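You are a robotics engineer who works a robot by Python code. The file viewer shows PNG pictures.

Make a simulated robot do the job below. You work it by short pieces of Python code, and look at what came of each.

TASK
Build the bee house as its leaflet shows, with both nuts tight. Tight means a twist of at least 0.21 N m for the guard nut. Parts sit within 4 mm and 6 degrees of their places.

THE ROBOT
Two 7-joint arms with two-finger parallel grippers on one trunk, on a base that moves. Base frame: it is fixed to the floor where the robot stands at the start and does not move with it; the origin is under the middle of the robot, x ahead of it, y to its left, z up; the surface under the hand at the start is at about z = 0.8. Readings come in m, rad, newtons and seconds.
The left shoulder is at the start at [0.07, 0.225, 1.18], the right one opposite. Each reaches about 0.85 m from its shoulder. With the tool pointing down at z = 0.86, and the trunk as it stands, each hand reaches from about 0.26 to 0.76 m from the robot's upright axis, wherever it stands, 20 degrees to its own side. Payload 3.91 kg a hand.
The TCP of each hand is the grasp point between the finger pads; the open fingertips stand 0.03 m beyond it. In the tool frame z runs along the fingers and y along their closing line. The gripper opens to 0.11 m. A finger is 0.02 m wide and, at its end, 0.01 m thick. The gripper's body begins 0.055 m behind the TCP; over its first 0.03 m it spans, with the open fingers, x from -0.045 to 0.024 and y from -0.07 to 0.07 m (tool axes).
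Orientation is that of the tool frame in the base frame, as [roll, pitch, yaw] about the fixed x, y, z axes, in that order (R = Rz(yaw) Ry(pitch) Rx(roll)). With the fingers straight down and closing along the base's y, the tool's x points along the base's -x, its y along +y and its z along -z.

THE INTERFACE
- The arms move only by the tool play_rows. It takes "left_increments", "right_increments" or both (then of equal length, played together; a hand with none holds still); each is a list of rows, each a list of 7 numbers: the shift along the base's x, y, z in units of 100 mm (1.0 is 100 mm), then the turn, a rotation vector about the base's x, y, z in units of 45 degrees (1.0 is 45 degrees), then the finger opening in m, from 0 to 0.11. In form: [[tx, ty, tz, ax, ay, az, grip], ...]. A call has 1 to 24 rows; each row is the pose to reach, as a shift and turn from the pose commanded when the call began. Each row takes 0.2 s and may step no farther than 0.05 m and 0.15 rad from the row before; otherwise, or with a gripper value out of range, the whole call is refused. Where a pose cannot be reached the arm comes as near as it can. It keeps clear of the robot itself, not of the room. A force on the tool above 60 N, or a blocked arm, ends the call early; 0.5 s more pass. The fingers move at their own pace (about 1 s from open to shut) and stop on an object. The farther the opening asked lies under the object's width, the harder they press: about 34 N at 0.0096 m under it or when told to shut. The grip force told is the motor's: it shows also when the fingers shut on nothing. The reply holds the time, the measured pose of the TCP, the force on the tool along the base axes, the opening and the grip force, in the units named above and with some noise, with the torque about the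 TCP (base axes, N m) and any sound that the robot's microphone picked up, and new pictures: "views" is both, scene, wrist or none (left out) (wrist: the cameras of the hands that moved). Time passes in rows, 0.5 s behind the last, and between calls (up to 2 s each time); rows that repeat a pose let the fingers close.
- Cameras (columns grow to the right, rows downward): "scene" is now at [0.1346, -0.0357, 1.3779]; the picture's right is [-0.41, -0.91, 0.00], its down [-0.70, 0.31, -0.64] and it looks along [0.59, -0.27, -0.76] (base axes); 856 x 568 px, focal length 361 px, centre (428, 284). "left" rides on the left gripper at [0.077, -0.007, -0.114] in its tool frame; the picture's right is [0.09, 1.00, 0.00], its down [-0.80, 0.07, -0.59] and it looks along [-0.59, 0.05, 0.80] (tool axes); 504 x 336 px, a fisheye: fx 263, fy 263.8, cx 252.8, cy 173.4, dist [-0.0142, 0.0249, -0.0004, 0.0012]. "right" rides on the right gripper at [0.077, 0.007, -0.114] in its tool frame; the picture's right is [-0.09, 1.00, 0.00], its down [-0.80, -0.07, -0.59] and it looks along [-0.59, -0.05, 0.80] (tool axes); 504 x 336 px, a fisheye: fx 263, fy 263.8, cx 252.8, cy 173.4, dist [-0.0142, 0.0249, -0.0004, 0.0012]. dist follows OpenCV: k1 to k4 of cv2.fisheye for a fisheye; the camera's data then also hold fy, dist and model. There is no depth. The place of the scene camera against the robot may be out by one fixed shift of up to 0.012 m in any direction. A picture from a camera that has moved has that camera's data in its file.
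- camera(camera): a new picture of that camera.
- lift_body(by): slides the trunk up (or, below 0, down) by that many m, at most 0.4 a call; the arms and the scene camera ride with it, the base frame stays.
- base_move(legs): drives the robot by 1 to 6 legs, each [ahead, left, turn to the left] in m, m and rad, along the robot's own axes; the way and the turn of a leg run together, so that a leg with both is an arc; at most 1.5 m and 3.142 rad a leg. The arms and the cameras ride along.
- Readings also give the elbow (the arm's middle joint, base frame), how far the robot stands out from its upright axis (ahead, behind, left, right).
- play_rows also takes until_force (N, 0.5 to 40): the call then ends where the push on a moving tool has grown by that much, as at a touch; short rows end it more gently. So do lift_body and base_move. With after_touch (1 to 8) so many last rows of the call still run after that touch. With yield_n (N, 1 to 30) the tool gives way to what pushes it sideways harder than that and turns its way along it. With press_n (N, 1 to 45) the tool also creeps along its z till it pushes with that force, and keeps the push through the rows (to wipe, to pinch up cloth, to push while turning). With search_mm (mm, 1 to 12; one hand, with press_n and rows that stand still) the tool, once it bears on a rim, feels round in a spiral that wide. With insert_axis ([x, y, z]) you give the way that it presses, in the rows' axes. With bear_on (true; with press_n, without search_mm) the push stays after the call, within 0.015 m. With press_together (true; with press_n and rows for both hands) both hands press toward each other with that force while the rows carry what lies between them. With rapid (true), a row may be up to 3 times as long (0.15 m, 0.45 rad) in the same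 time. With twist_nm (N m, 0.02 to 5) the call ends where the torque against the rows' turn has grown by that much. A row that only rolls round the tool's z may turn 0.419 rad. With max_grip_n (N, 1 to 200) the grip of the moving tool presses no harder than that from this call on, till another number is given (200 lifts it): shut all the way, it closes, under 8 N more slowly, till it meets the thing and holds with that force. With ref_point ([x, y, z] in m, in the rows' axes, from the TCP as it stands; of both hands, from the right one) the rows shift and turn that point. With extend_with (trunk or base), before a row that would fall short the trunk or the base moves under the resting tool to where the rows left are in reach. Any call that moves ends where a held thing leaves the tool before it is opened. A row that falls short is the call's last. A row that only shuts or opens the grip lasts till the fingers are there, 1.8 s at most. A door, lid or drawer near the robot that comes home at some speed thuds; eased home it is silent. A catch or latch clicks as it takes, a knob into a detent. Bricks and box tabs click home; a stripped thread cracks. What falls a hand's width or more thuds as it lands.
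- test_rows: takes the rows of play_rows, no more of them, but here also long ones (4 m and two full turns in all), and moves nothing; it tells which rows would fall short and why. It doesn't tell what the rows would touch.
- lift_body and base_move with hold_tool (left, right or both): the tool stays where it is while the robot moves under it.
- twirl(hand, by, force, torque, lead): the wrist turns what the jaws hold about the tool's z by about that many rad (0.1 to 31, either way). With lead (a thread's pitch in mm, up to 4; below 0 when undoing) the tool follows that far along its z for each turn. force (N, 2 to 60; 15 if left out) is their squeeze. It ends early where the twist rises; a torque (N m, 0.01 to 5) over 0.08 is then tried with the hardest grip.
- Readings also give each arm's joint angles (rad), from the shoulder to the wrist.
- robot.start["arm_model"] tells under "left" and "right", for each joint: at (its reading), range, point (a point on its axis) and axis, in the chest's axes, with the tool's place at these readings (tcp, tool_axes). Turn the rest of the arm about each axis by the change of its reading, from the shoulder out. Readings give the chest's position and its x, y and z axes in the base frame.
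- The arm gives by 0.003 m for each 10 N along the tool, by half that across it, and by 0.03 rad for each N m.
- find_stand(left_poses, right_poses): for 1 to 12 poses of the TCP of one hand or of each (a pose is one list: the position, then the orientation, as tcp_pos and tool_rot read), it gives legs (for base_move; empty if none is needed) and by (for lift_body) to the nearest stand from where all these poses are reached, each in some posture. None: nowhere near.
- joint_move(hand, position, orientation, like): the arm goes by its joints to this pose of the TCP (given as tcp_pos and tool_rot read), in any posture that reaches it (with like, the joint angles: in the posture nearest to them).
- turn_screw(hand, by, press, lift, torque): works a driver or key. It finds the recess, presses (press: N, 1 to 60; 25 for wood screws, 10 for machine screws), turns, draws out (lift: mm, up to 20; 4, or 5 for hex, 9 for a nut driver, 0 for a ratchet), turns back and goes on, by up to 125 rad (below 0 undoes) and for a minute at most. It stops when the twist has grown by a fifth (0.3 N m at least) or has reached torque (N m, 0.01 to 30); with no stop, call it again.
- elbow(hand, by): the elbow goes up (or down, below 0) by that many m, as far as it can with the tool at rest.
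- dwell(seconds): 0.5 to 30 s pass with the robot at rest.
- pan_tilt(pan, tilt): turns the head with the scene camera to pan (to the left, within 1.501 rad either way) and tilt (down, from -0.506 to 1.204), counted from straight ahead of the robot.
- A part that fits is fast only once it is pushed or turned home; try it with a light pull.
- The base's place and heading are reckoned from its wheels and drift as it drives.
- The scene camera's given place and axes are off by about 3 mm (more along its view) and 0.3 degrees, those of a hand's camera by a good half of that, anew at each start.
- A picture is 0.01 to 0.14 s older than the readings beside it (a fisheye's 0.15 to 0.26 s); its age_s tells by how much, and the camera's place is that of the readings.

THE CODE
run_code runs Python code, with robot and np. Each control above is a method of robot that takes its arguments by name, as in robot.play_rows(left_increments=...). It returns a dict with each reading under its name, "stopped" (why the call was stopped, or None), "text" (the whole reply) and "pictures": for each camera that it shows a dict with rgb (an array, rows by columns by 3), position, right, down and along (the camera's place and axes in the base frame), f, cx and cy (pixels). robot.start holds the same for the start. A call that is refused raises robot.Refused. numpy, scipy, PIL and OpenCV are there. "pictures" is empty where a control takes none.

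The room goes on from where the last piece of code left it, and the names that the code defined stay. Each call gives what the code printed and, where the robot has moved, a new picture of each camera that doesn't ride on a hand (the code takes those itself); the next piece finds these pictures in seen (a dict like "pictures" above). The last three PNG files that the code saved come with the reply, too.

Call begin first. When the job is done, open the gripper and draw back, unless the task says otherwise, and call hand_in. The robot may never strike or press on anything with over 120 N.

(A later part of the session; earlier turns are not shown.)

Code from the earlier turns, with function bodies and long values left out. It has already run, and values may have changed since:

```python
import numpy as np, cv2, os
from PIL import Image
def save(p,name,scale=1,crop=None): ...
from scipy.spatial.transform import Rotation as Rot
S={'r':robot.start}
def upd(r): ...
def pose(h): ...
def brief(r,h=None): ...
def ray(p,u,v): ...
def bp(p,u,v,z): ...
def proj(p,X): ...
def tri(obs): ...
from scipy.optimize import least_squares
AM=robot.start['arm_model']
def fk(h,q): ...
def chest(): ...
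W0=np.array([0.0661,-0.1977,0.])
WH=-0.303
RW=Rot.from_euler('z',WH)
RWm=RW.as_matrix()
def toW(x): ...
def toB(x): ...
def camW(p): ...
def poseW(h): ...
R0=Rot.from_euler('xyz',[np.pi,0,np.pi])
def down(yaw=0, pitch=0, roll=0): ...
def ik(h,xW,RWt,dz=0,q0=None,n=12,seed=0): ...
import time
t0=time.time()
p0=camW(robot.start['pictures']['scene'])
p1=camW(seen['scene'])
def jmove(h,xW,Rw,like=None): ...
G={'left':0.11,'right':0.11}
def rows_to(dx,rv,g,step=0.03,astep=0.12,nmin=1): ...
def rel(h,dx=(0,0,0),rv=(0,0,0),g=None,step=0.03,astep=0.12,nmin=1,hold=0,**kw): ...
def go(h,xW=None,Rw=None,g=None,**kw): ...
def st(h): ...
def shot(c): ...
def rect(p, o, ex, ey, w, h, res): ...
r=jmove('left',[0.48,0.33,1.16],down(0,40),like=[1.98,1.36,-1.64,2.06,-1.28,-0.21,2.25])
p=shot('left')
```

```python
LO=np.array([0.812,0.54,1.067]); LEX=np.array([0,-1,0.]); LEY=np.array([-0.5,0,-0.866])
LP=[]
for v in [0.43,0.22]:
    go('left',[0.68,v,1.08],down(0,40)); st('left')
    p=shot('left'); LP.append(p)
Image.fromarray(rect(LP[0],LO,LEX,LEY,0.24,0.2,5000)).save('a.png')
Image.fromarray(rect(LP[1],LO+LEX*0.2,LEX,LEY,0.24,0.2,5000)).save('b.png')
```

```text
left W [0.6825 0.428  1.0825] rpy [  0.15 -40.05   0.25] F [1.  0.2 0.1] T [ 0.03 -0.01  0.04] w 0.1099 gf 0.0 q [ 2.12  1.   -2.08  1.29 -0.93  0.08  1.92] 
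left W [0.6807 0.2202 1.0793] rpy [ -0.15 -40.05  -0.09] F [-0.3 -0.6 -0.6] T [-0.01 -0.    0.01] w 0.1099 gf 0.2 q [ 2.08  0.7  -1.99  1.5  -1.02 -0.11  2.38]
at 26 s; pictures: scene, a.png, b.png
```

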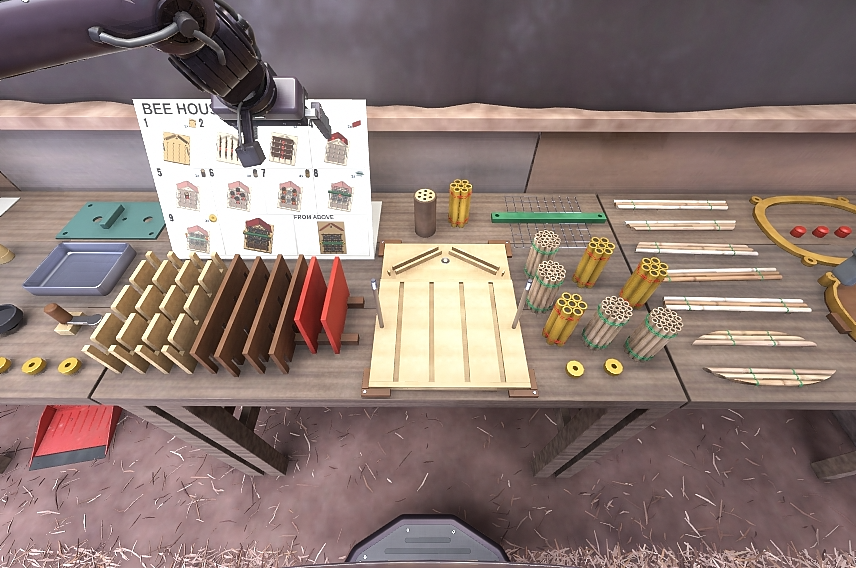

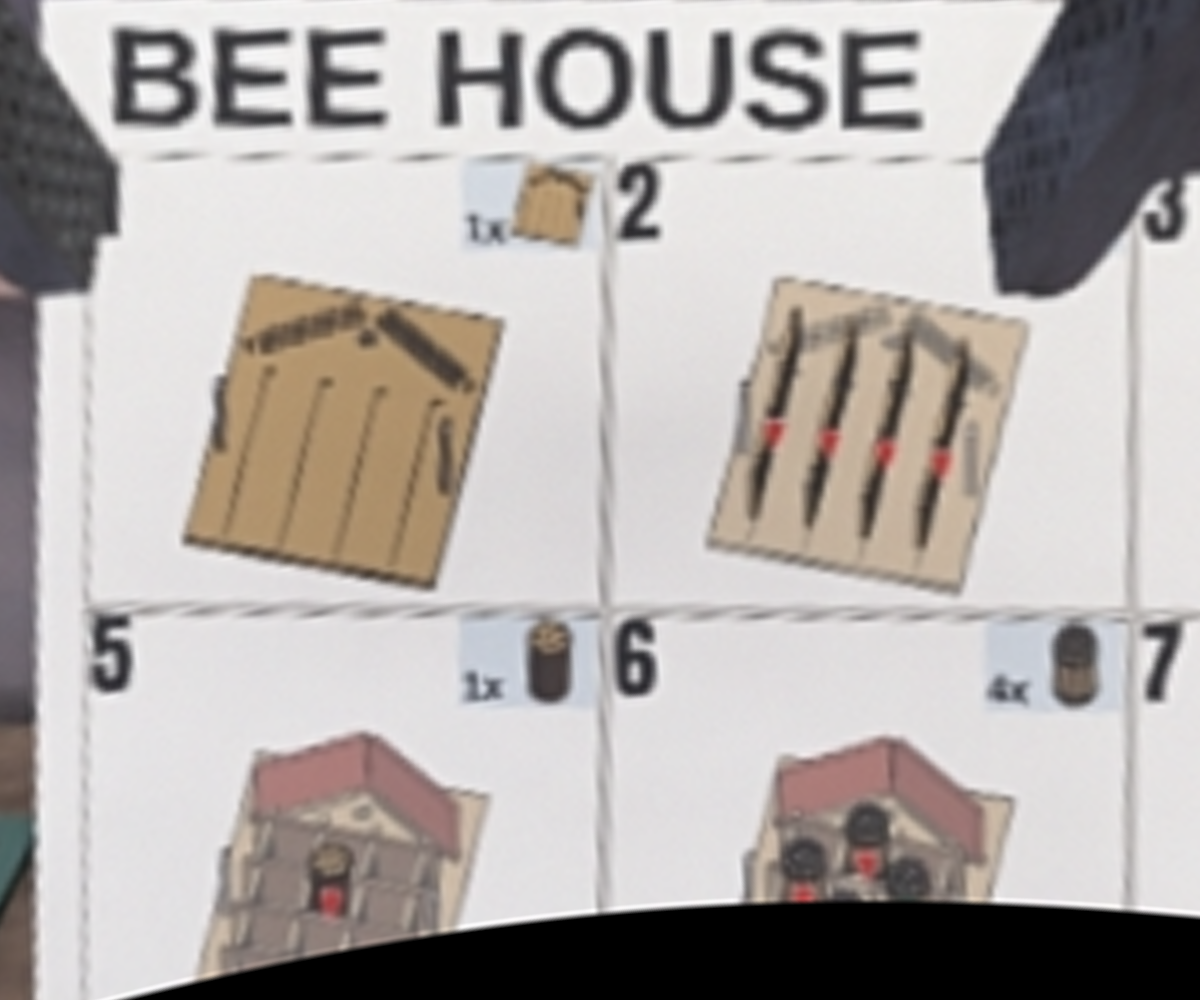

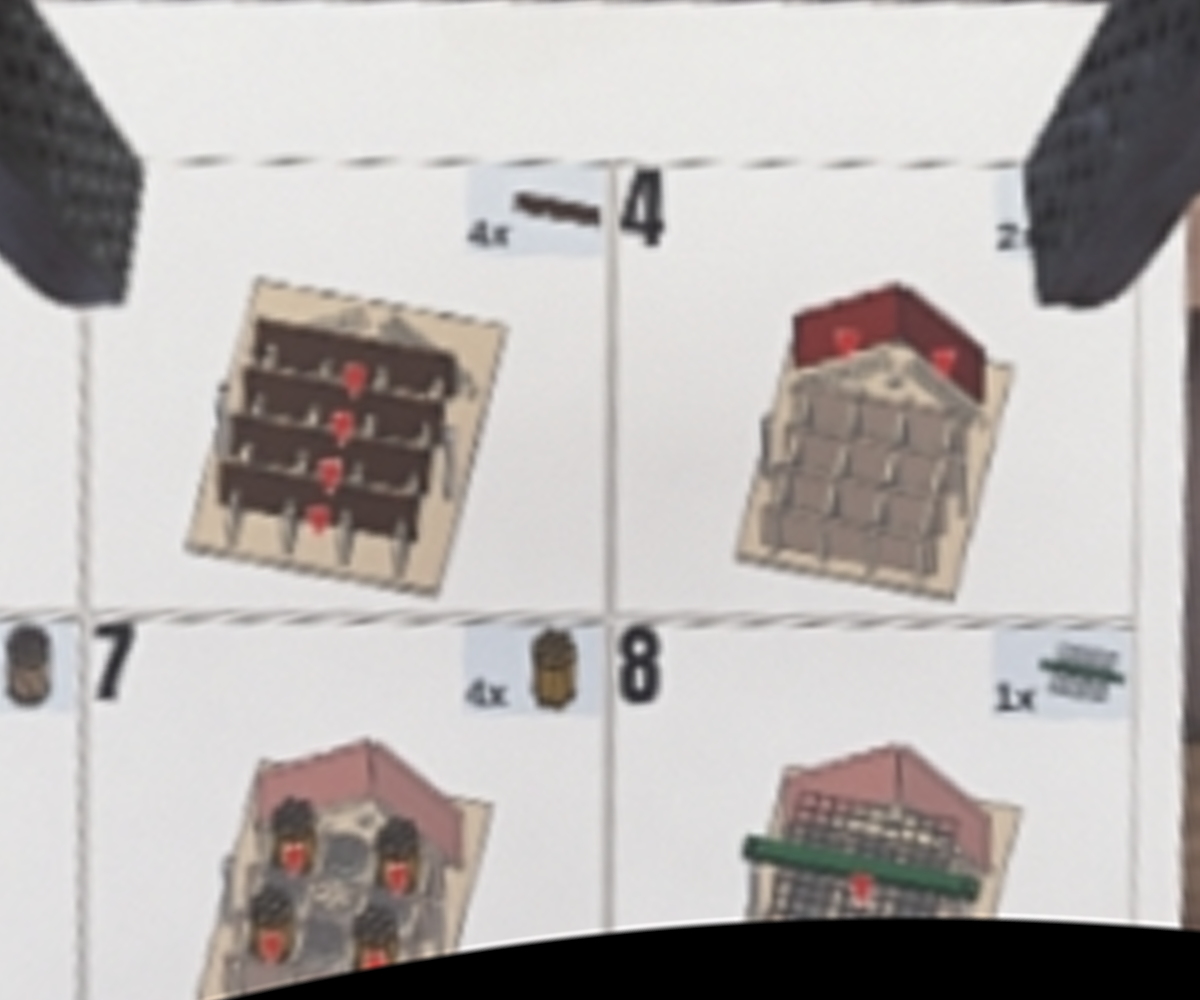

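```python
LP2=[]
for v in [0.22,0.42]:
    go('left',[0.65,v,0.975],down(0,28)); st('left')
    p=shot('left'); LP2.append(p)
Image.fromarray(rect(LP2[1],LO+LEY*0.11,LEX,LEY,0.28,0.2,4500)).save('a.png')
Image.fromarray(rect(LP2[0],LO+LEX*0.16+LEY*0.11,LEX,LEY,0.28,0.2,4500)).save('b.png')
```

```text
left W [0.6485 0.2196 0.9742] rpy [  0.32 -28.19  -0.15] F [ 0.4 -0.1  0. ] T [-0.02  0.03  0.01] w 0.1099 gf 0.1 q [ 1.94  0.67 -2.04  1.5  -1.02 -0.06  2.41] 
left W [0.6492 0.4188 0.9741] rpy [-3.200e-01 -2.767e+01  2.000e-02] F [-0.6 -0.2 -1. ] T [0.   0.   0.02] w 0.1099 gf 0.1 q [ 2.01  0.96 -2.18  1.3  -0.93  0.14  1.97]
at 30 s; pictures: scene, a.png, b.png
```

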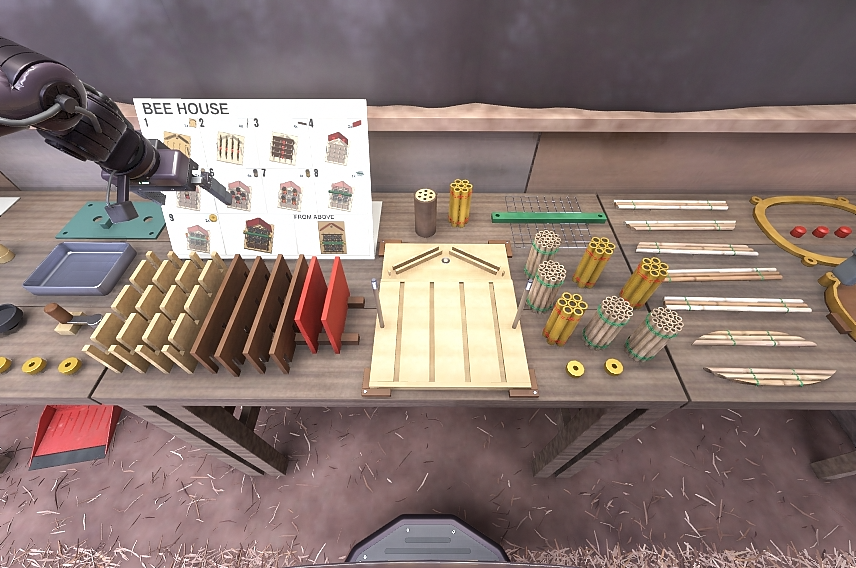

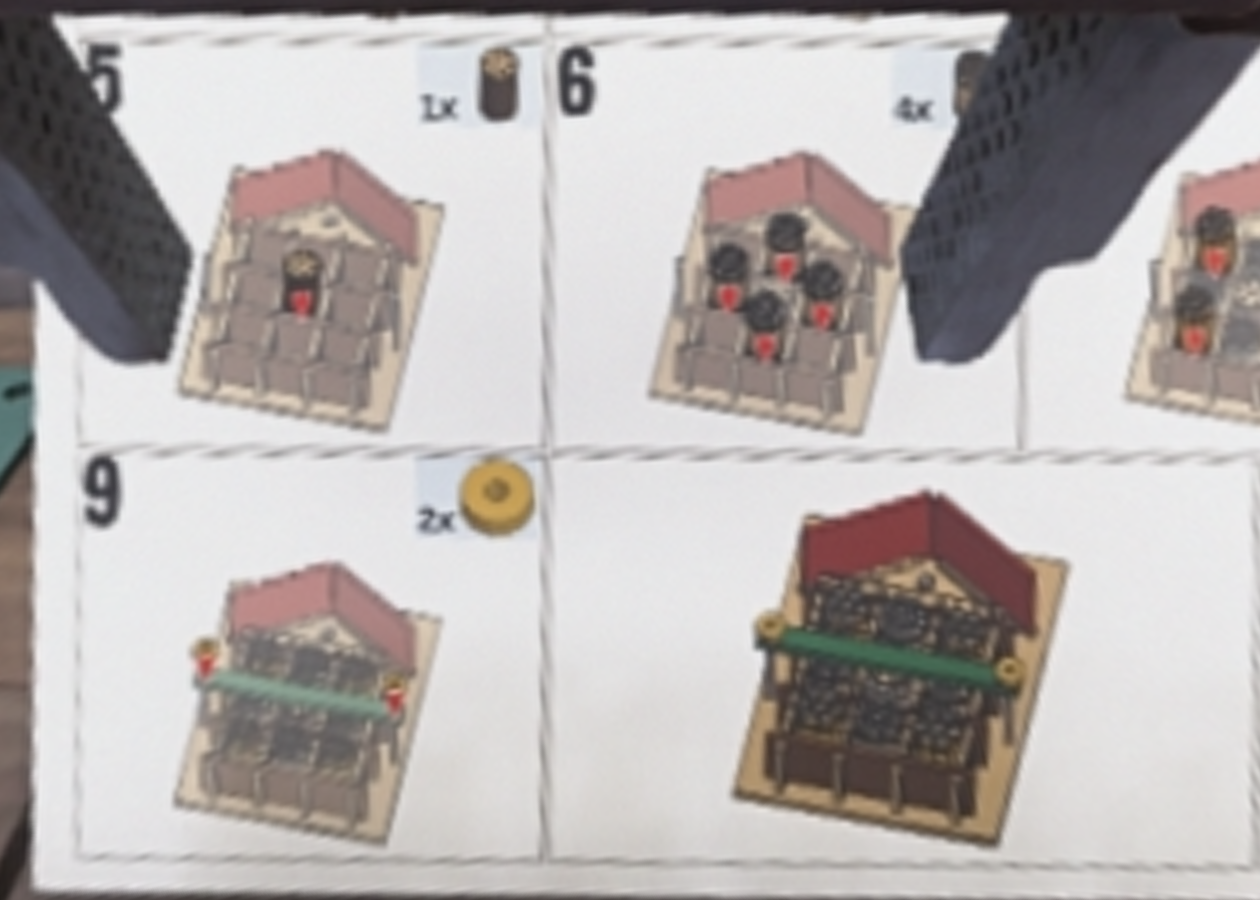

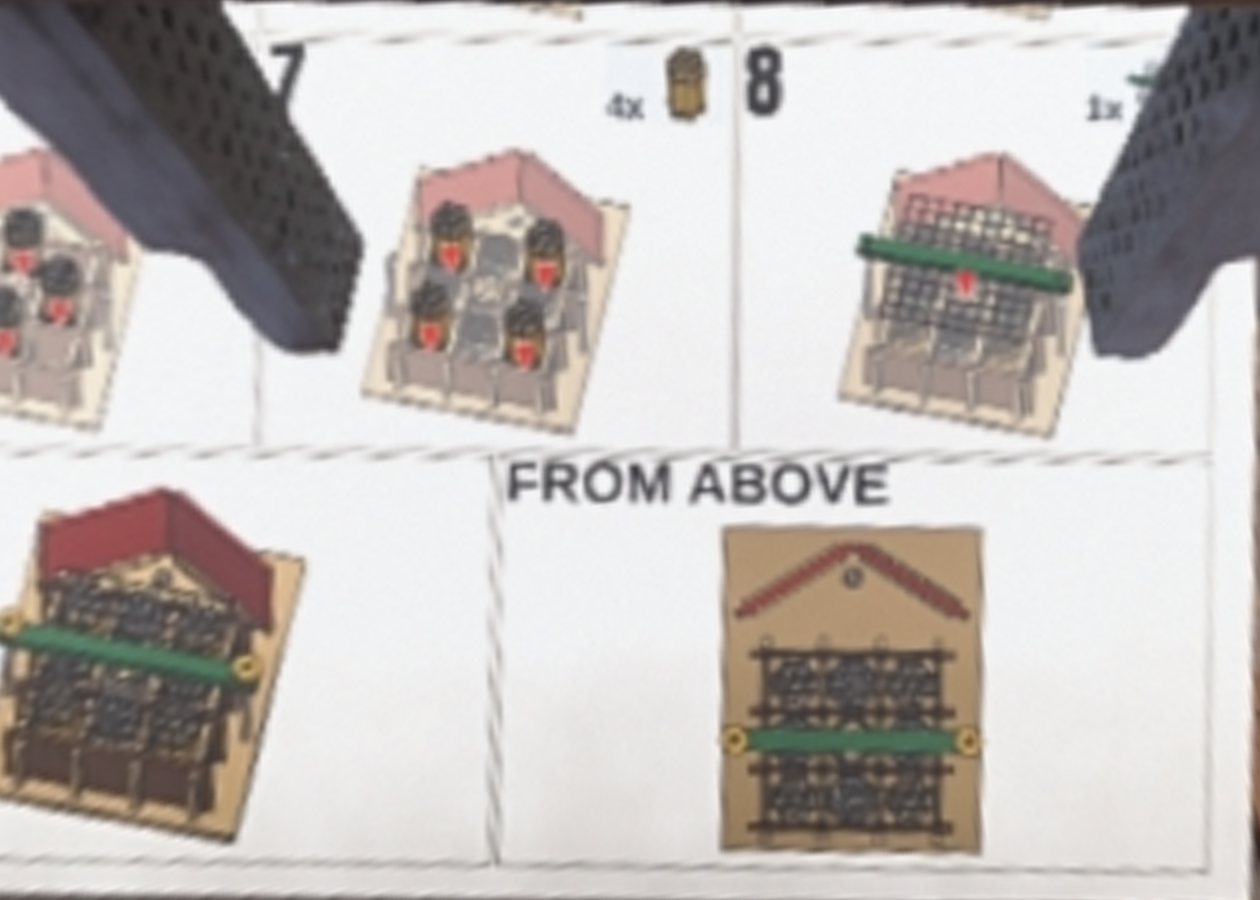

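```python
def shotT(h):
    r=upd(robot.dwell(seconds=0.5))
    p=camW(robot.camera(camera=h)['pictures'][h]); x,R=poseW(h); p['tcp']=x; p['R']=R; p['hand']=h
    return p
def show(p,name,s=2,flip=True):
    a=np.asarray(p['rgb']).astype(np.uint8)
    if flip: a=a[::-1,::-1]
    Image.fromarray(a).resize((int(a.shape[1]*s),int(a.shape[0]*s)),Image.LANCZOS).save(name)
go('left',[0.58,0.42,1.03],down(0,15))
RP=[]
for v in [0.45,0.33,0.2]:
    go('left',[0.47,v,1.0],down(0,0)); st('left'); RP.append(shotT('left'))
for p,n in zip(RP,'abc'): show(p,n+'.png',2.5)
```

```text
left W [0.4716 0.451  1.0019] rpy [ 0.03  0.17 -0.09] F [ 0.3  0.3 -0.2] T [-0.02 -0.02  0.02] w 0.1099 gf 0.0 q [ 2.42  1.08 -2.47  1.53 -1.47  0.37  1.87] 
left W [0.4692 0.3331 1.0002] rpy [0.26 0.29 0.08] F [0.1 0.6 0.4] T [-0.01 -0.   -0.01] w 0.1099 gf 0.0 q [ 2.35  0.96 -2.33  1.78 -1.4   0.38  2.26] 
left W [0.4706 0.1993 0.9986] rpy [-0.09  0.23  0.08] F [-0.2  0.4  0.3] T [ 0.   -0.01  0.01] w 0.1099 gf 0.0 q [ 2.23  0.7  -2.15  1.86 -1.31  0.43  2.65]
at 38 s; pictures: scene, a.png, b.png, c.png
```

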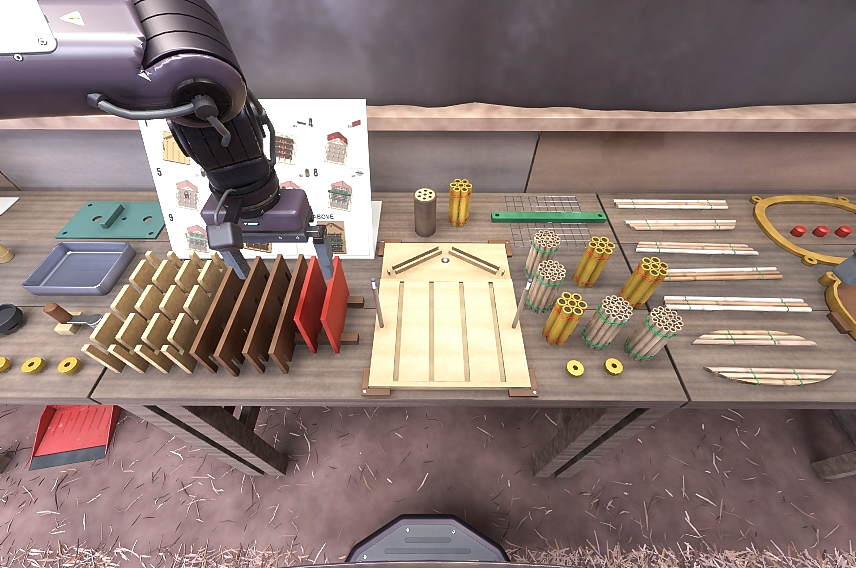

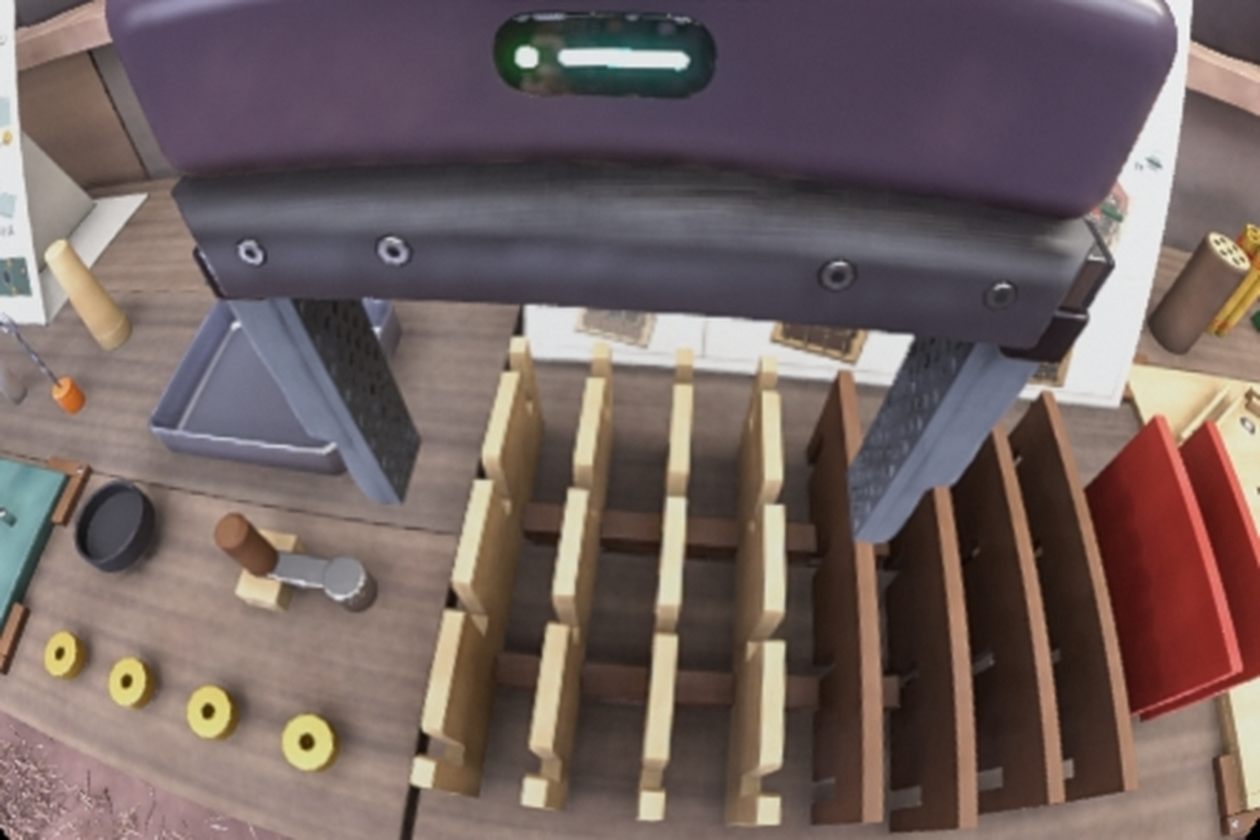

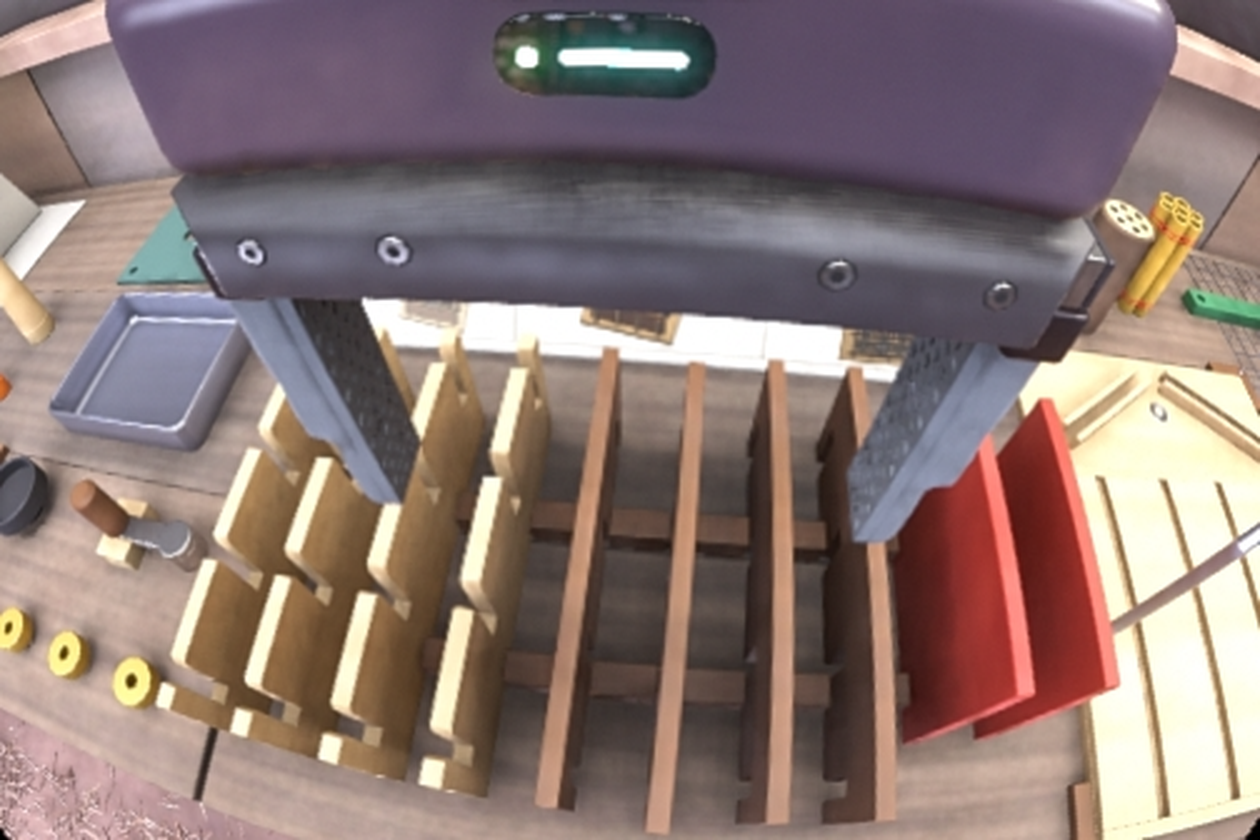

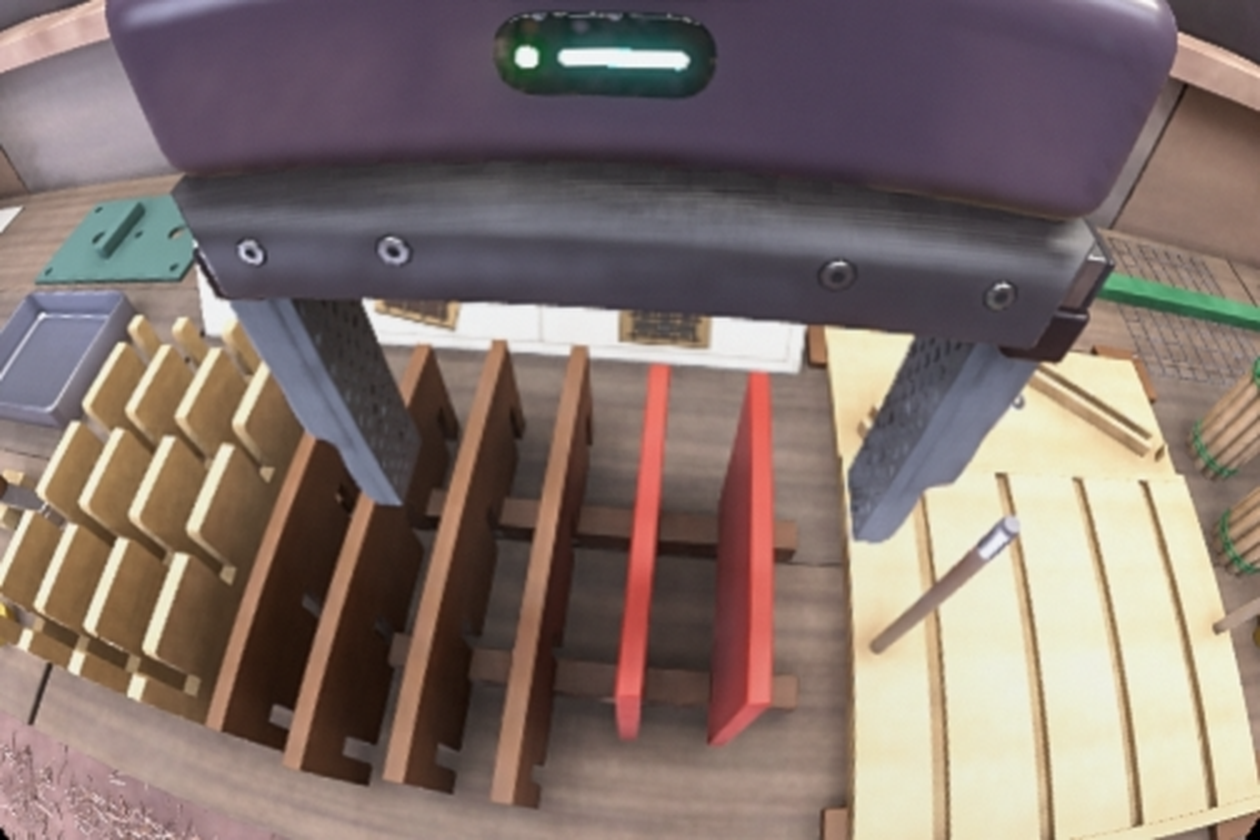

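```python
BP=[]
for x,yaw in [([0.48,0.03,1.01],0),([0.5,0.0,1.01],-90),([0.53,-0.04,1.01],-179),([0.5,-0.07,1.01],-265)]:
    r=go('left',x,down(yaw)); st('left'); BP.append(shotT('left'))
def top(p,u0,u1,v0,v1,z,res):
    # picture: up = +u, left = +v
    return rect(p,[u1,v1,z],[0,-1,0],[-1,0,0],v1-v0,u1-u0,res)
ims=[top(p,0.34,0.72,-0.2,0.12,0.815,2000) for p in BP]
Image.fromarray(np.hstack(ims[:2])).save('a.png'); Image.fromarray(np.hstack(ims[2:])).save('b.png')
```

```text
left W [0.4802 0.0307 1.0105] rpy [ 0.21 -0.11  0.25] F [-0.5 -0.1  0.4] T [-0.   -0.03  0.04] w 0.1099 gf 0.0 q [ 2.12  0.24 -1.97  1.63 -1.29  0.51  2.92] 
left W [ 4.9990e-01 -1.0000e-03  1.0104e+00] rpy [-2.100e-01  6.000e-02 -9.022e+01] F [-0.5 -0.8  0.7] T [0.02 0.02 0.01] w 0.1099 gf 0.0 q [ 2.27  0.04 -2.22  1.53 -0.98  0.72  1.47] 
left W [ 0.53   -0.0385  1.0093] rpy [ 9.0000e-02 -4.0000e-01 -1.7914e+02] F [ 0.2 -0.9 -0.5] T [-0.02  0.02  0.01] w 0.1099 gf 0.1 q [ 2.23 -0.12 -2.3   1.31 -0.93  0.84 -0.09] 
left W [ 0.5004 -0.0699  1.0105] rpy [ 3.000e-02 -6.000e-02  9.532e+01] F [-0.2  0.   0.2] T [-0.    0.04  0.  ] w 0.1099 gf 0.1 q [ 2.28 -0.17 -2.26  1.37 -0.87  0.83 -1.45]
at 52 s; pictures: scene, a.png, b.png
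```

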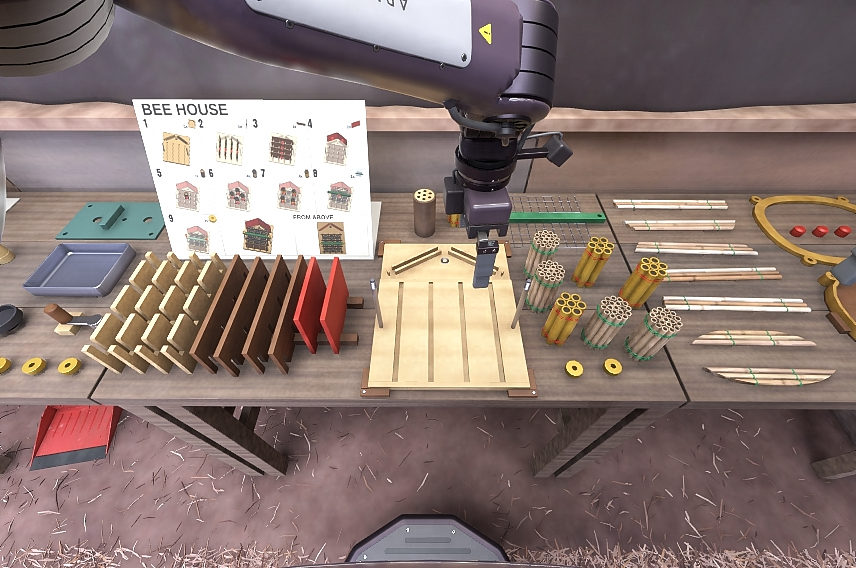

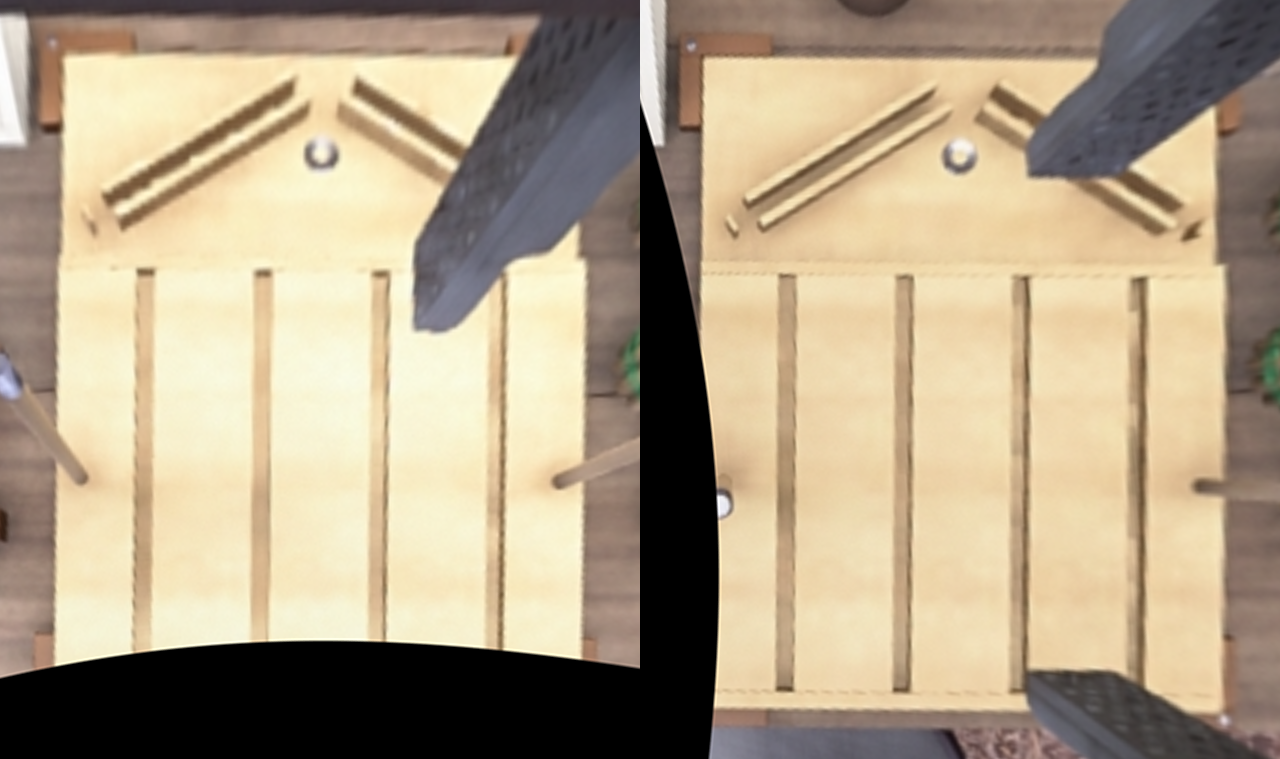

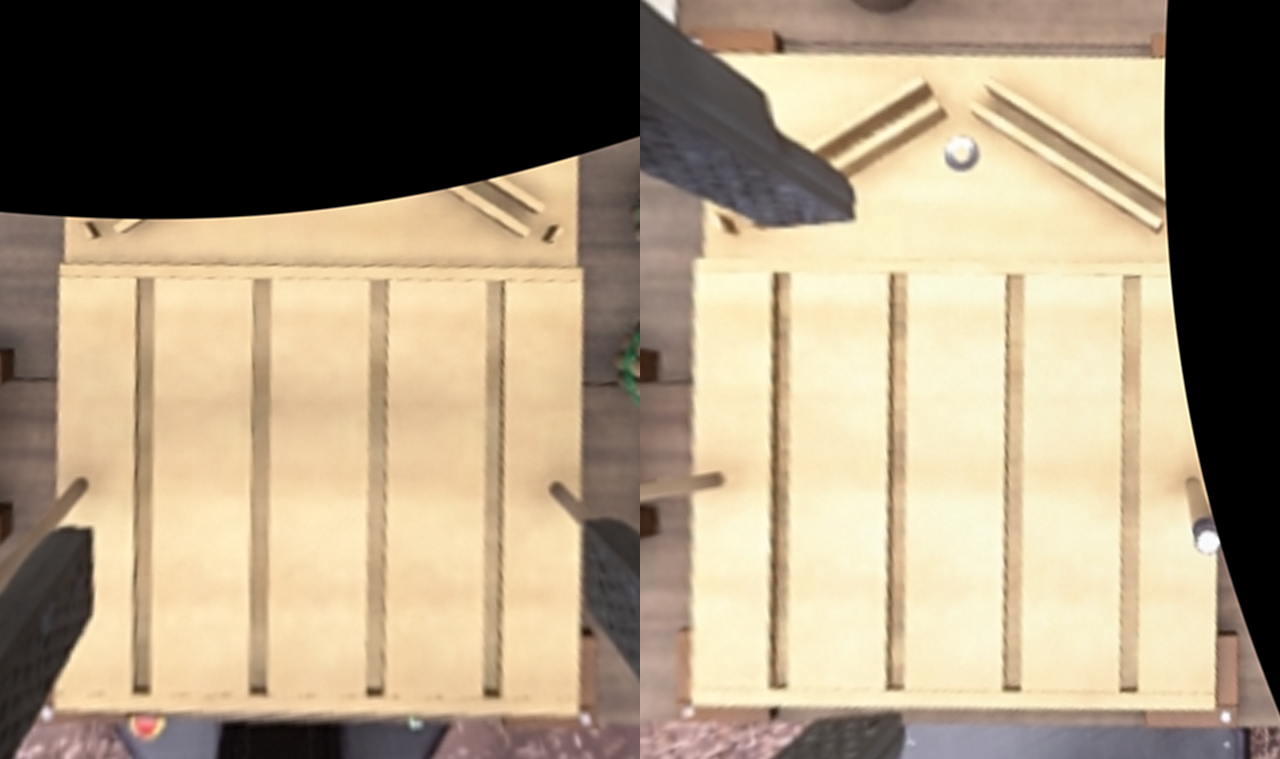

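```python
from scipy.ndimage import map_coordinates, gaussian_filter1d
A=[];B=[];C=[]
for i in range(6):
    r=upd(robot.dwell(seconds=0.5)); p=robot.camera(camera='left')['pictures']['left']
    A.append(np.r_[r['left_tcp_pos'],(pose('left')[1]*Rot.from_euler('xyz',S['r']['left_tool_rot']).inv()).as_rotvec()*0+np.array(r['left_tool_rot'])]); B.append(np.r_[p['position'],p['along']]); C.append(r['left_contact_force'])
print(np.array(A)); print(np.array(B)); print(np.array(C))
CAL={'left':np.zeros(6),'right':np.zeros(6)}
def corr(p,c=None):
    # c: shift (camera axes) and rotvec (camera axes)
    if c is None: c=CAL[p['hand']]
    M=np.stack([p['right'],p['down'],p['along']],1); U,_,Vt=np.linalg.svd(M); M=U@Vt
    q=dict(p); q['position']=p['position']+M@c[:3]; M2=M@Rot.from_rotvec(c[3:]).as_matrix()
    q['right'],q['down'],q['along']=M2.T; return q
def gray(p): 
    return np.asarray(p['rgb']).astype(float).mean(2)
def edge(p,X,nrm,tan,sign,half=0.003,tl=0.004,img=None):
    # step along nrm; sign +1: gets brighter along nrm
    g=gray(p) if img is None else img
    s=np.arange(-half-0.001,half+0.001,0.0001); t=np.linspace(-tl,tl,9)
    P=np.array(X)+s[:,None,None]*np.array(nrm)+t[None,:,None]*np.array(tan)
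    uv=proj(p,P.reshape(-1,3))
    if uv[:,0].min()<2 or uv[:,0].max()>g.shape[1]-3 or uv[:,1].min()<2 or uv[:,1].max()>g.shape[0]-3: return None
    pr=map_coordinates(g,[uv[:,1],uv[:,0]],order=3).reshape(len(s),len(t)).mean(1)
    d=gaussian_filter1d(pr,4,order=1)*sign; k=10+np.argmax(d[10:-10])
    if k<=10 or k>=len(s)-11: return None
    return np.array(X)+s[k]*np.array(nrm), d[k], pr
obs=[]
for i,p in enumerate(BP):
    for k in range(4):
        vc=0.0483-0.0583*k
        for u in np.arange(0.39,0.575,0.02):
            for side in [1,-1]:
                e=edge(p,[u,vc+side*0.0042-(u-0.48)*0.005,0.815],[0,side,0],[1,0,0],1)
                if e and e[1]>0.8 and e[2][-5:].mean()>170 and e[2].min()>60: obs.append((i,'s',k,side,proj(p,e[0])[0]))
        for side,u in [(1,0.583),(-1,0.374)]:
            e=edge(p,[u,vc-(u-0.48)*0.005,0.815],[side,0,0],[0,1,0],1,half=0.004,tl=0.0015)
            if e and e[1]>0.8 and e[2][-5:].mean()>170: obs.append((i,'e',k,side,proj(p,e[0])[0]))
print(len(obs))
def resid(x):
    uc,vc,a,z,sp,w,L=x[:7]; cams=[corr(p,x[7:]) for p in BP]; out=[]
    for i,t,k,side,uv in obs:
        X=bp(cams[i],uv[0],uv[1],z); d=X[:2]-[uc,vc]; lu=d[0]*np.cos(a)+d[1]*np.sin(a); lv=-d[0]*np.sin(a)+d[1]*np.cos(a)
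        out.append((lv-((1.5-k)*sp+side*w/2))*1000*0.4 if t=='s' else (lu-side*L/2)*1000)
    return np.r_[out,x[7:10]/0.002*0.5,x[10:]/0.003*0.5]
s=least_squares(resid,np.r_[0.478,-0.039,-0.005,0.815,0.058,0.008,0.208,np.zeros(6)],loss='soft_l1',f_scale=0.3,x_scale=0.001)
print(np.round(s.x,5)); rr=s.fun[:len(obs)]
for i in range(4):
    print(i,[np.round(np.mean([r_/0.4 for r_,o in zip(rr,obs) if o[0]==i and o[1]=='s' and o[2]==k]),2) for k in range(4)],[np.round(r_,2) for r_,o in zip(rr,obs) if o[0]==i and o[1]=='e'])
```

```text
[[ 5.2300e-01 -4.1380e-01  1.0106e+00  3.1410e+00  1.0000e-03 -1.7810e+00]
 [ 5.2300e-01 -4.1380e-01  1.0106e+00  3.1410e+00  1.0000e-03 -1.7810e+00]
 [ 5.2300e-01 -4.1380e-01  1.0106e+00  3.1410e+00  1.0000e-03 -1.7810e+00]
 [ 5.2300e-01 -4.1380e-01  1.0106e+00  3.1410e+00  1.0000e-03 -1.7810e+00]
 [ 5.2300e-01 -4.1380e-01  1.0106e+00  3.1410e+00  1.0000e-03 -1.7810e+00]
 [ 5.2300e-01 -4.1380e-01  1.0106e+00  3.1410e+00  1.0000e-03 -1.7810e+00]]
[[ 0.5143 -0.4913  1.1261  0.072   0.5892 -0.8048]
 [ 0.5143 -0.4913  1.1261  0.072   0.5892 -0.8047]
 [ 0.5143 -0.4913  1.1261  0.0719  0.5892 -0.8048]
 [ 0.5143 -0.4913  1.1261  0.0719  0.5892 -0.8048]
 [ 0.5143 -0.4912  1.1261  0.0719  0.5892 -0.8048]
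 [ 0.5143 -0.4913  1.1261  0.0719  0.5892 -0.8048]]
[[ 0.   1.   0.9]
 [-0.2  0.2 -0.2]
 [ 0.2 -0.5  0.1]
 [-0.5  0.5 -0.4]
 [ 0.5 -0.5 -0.4]
 [-0.2  0.4  0.7]]
334
[ 4.7882e-01 -3.8990e-02 -1.0750e-02  8.1738e-01  5.8150e-02  9.1800e-03
  2.0775e-01 -5.5000e-04 -6.8000e-04 -1.0500e-03 -7.1000e-04  1.5400e-03
  3.3100e-03]
0 [np.float64(0.42), np.float64(-0.05), np.float64(-0.22), np.float64(-0.15)] [np.float64(0.38), np.float64(0.1), np.float64(0.01)]
1 [np.float64(0.1), np.float64(0.11), np.float64(0.22), np.float64(0.31)] [np.float64(-0.6), np.float64(-0.3), np.float64(-0.66), np.float64(-0.18), np.float64(0.07), np.float64(-0.16), np.float64(-0.89)]
2 [np.float64(-0.42), np.float64(-0.1), np.float64(-0.34), np.float64(-0.3)] [np.float64(-0.6), np.float64(-0.02), np.float64(-0.04), np.float64(-0.16), np.float64(-0.58)]
3 [np.float64(-0.06), np.float64(0.04), np.float64(0.17), np.float64(0.22)] [np.float64(0.1), np.float64(0.77), np.float64(0.52), np.float64(0.3), np.float64(0.24), np.float64(0.42), np.float64(0.17), np.float64(0.45)]
at 55 s; pictures: scene
```

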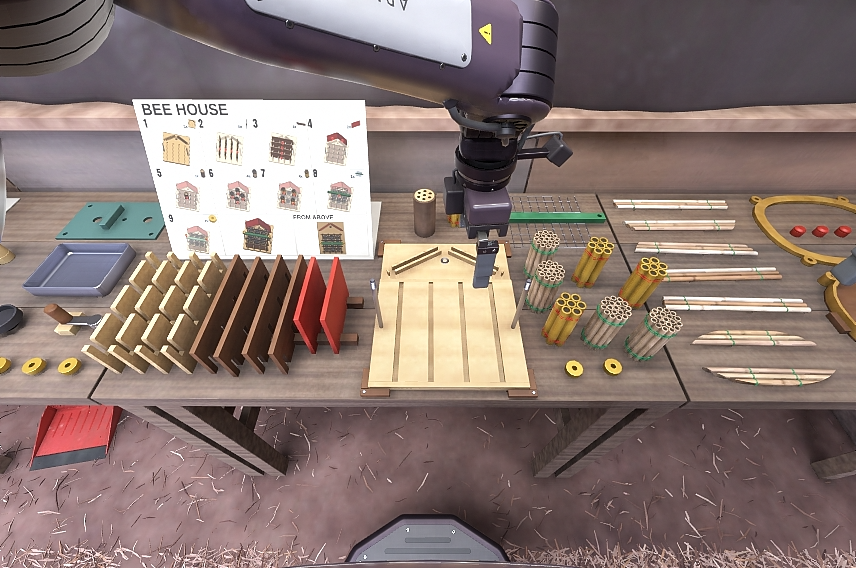

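```python
CAL['left']=s.x[7:].copy(); BC=np.array([s.x[0],s.x[1]]); BA=s.x[2]; BZ=s.x[3]
go('left',[0.52,0.05,1.03],down(180))
RQ=[]
for v in [0.2,0.33,0.46]:
    go('left',[0.515,v,1.0],down(180)); st('left'); RQ.append(shotT('left'))
ims=[top(corr(p),0.38,0.62,0.34,0.56,0.88,2500) for p in [RP[0],RQ[2]]]
Image.fromarray(np.hstack(ims)).save('a.png')
ims=[top(corr(p),0.38,0.62,0.22,0.44,0.88,2500) for p in [RP[1],RQ[1]]]
Image.fromarray(np.hstack(ims)).save('b.png')
ims=[top(corr(p),0.38,0.62,0.1,0.32,0.90,2500) for p in [RP[2],RQ[0]]]
Image.fromarray(np.hstack(ims)).save('c.png')
```

```text
left W [0.5148 0.1977 1.0018] rpy [-9.0000e-02  4.0000e-01  1.7983e+02] F [-0.   0.1  0.4] T [-0.01 -0.03  0.  ] w 0.1099 gf 0.1 q [ 2.26  0.56 -2.28  1.68 -1.2   0.52 -0.55] 
left W [0.5135 0.3302 1.0008] rpy [ 9.0000e-02 -2.9000e-01 -1.7977e+02] F [ 0.   0.3 -0.6] T [ 0.01 -0.01 -0.02] w 0.1099 gf 0.0 q [ 2.31  0.8  -2.42  1.6  -1.29  0.49 -0.91] 
left W [0.5137 0.4607 0.9984] rpy [ 3.200e-01 -1.700e-01  1.796e+02] F [-0.4 -0.   0.2] T [-0.02  0.    0.  ] w 0.1099 gf 0.1 q [ 2.33  0.89 -2.56  1.32 -1.34  0.52 -1.31]
at 65 s; pictures: scene, a.png, b.png, c.png
```

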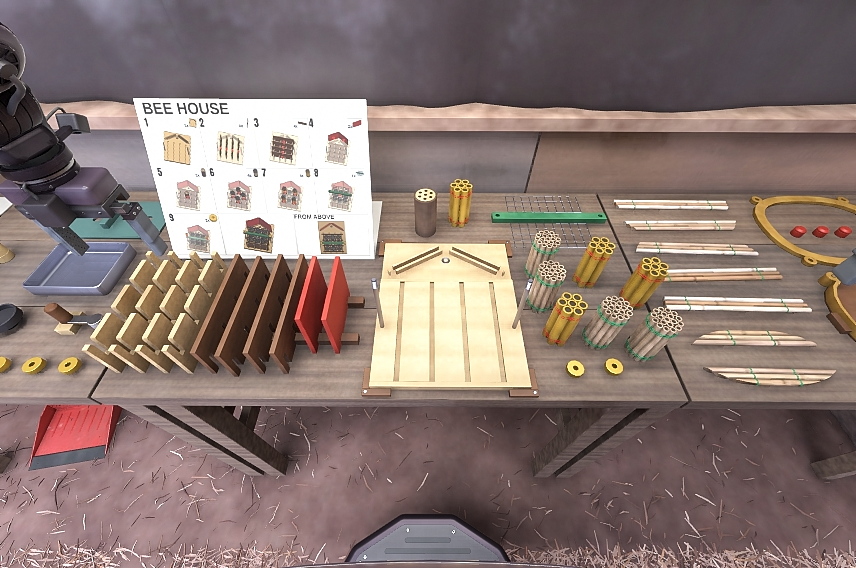

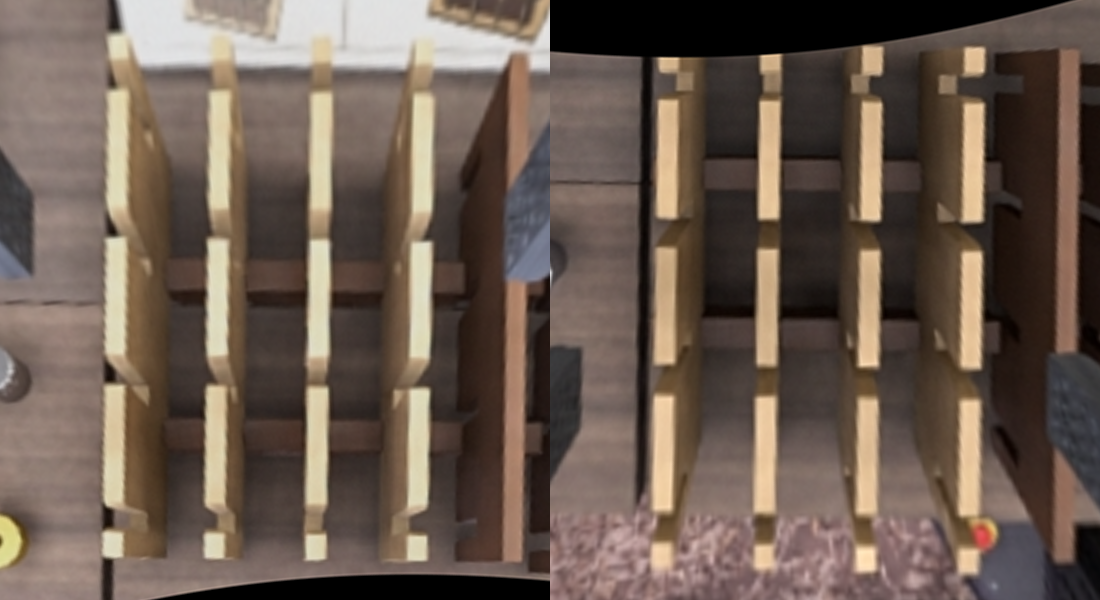

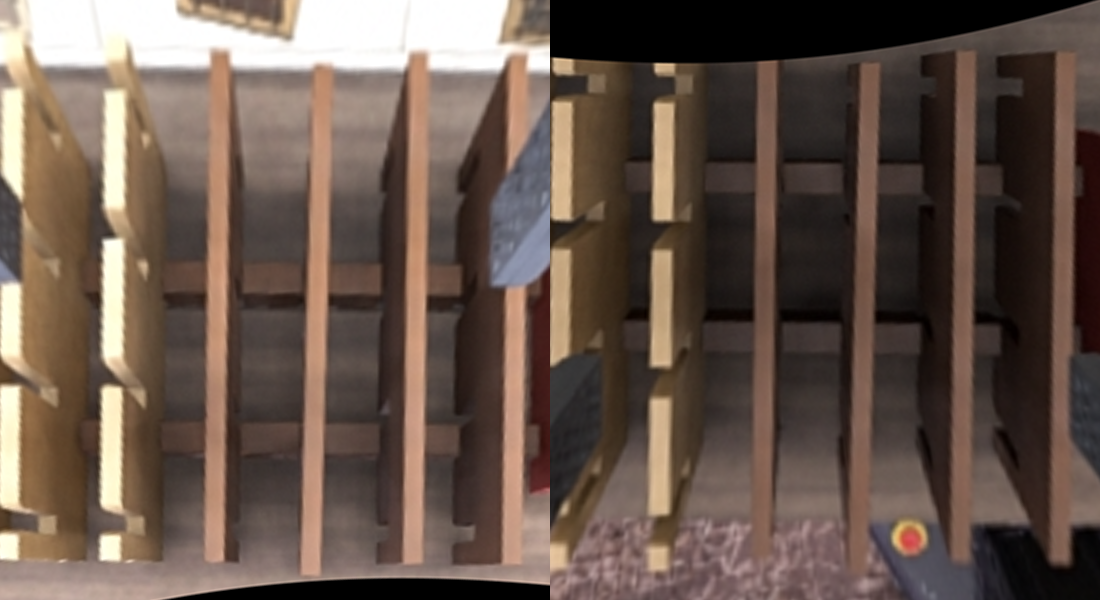

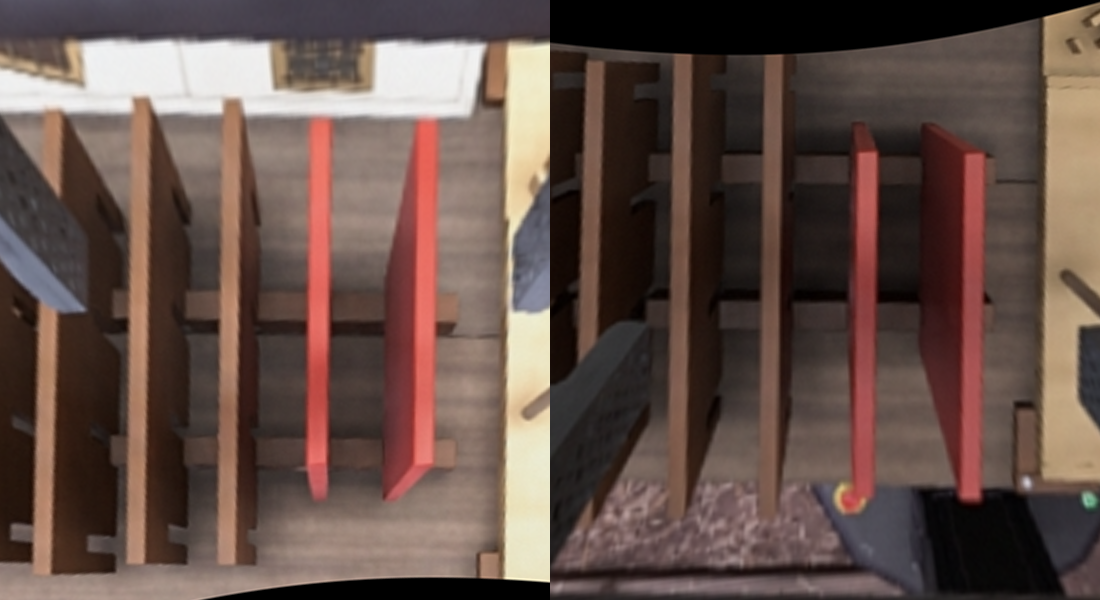

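```python
def camT(p):
    q=dict(corr(p)); R=p['R'].as_matrix(); q['position']=R.T@(q['position']-p['tcp'])
    for k in ['right','down','along']: q[k]=R.T@q[k]
    return q
def grid(im,res,step,x0,y0,sx=1,sy=1,lab=2):
    im=np.ascontiguousarray(im); h,w=im.shape[:2]; ov=im.copy()
    for ax,o,sg,n in [(0,x0,sx,w),(1,y0,sy,h)]:
        a,b=sorted([o,o+sg*n/res])
        for k in range(int(np.ceil(a/step)),int(np.floor(b/step))+1):
            c=int(round((k*step-o)*sg*res))
            cv2.line(ov,(c,0) if ax==0 else (0,c),(c,h) if ax==0 else (w,c),(0,255,255),1)
            if k%lab==0: cv2.putText(im,'%d'%round(k*step*1000),(c+2,12) if ax==0 else (2,c-2),0,0.4,(255,0,0),1);cv2.putText(ov,'%d'%round(k*step*1000),(c+2,12) if ax==0 else (2,c-2),0,0.4,(255,0,0),1)
    return cv2.addWeighted(im,0.65,ov,0.35,0)
q=camT(BP[0]); im=rect(q,[0.01,-0.1,-0.07],[0,1,0],[0,0,1],0.2,0.12,6000)
Image.fromarray(grid(im,6000,0.01,-0.1,-0.07,lab=1)).save('a.png')
def pix(i,x,y,z=0.815): # from first rectified set
    return proj(BP[i],[0.72-y/2000,0.12-x/2000,z])[0]
print('post L',tri([(corr(BP[0]),*pix(0,-2,362)),(corr(BP[1]),*pix(1,78,503)),(corr(RP[2]),503-1011/2.5+0.3,335-523/2.5+0.3)]))
print('post R',tri([(corr(BP[3]),*pix(3,567,541)),(p1,529,281)]))
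def fit_board(views,uc,vc,z,L,segs,sgn=1,ends=True):
    ob=[]
    for i,p in enumerate(views):
        c=corr(p)
        for u in segs:
            for side in [1,-1]:
                e=edge(c,[uc+u,vc+side*0.004-u*0.01,z],[0,side,0],[1,0,0],-1,half=0.003)
                if e and e[1]>0.3: ob.append((i,'s',u,side,e[0]))
    return ob
ims=[grid(top(corr(p),0.385,0.615,0.36,0.53,0.886,4000),4000,0.01,0.53,0.615,-1,-1) for p in [RP[0],RQ[2]]]
Image.fromarray(np.hstack(ims)).save('b.png')
```

```text
post L (array([0.47958814, 0.07860632, 0.94982479]), [array([ 0.7, -0.3]), array([-1. ,  1.8]), array([1., 1.])])
post R (array([ 0.47724814, -0.15744404,  0.94608075]), [array([ 0.1, -0.2]), array([-0.1, -0. ])])
at 65 s; pictures: a.png, b.png
```

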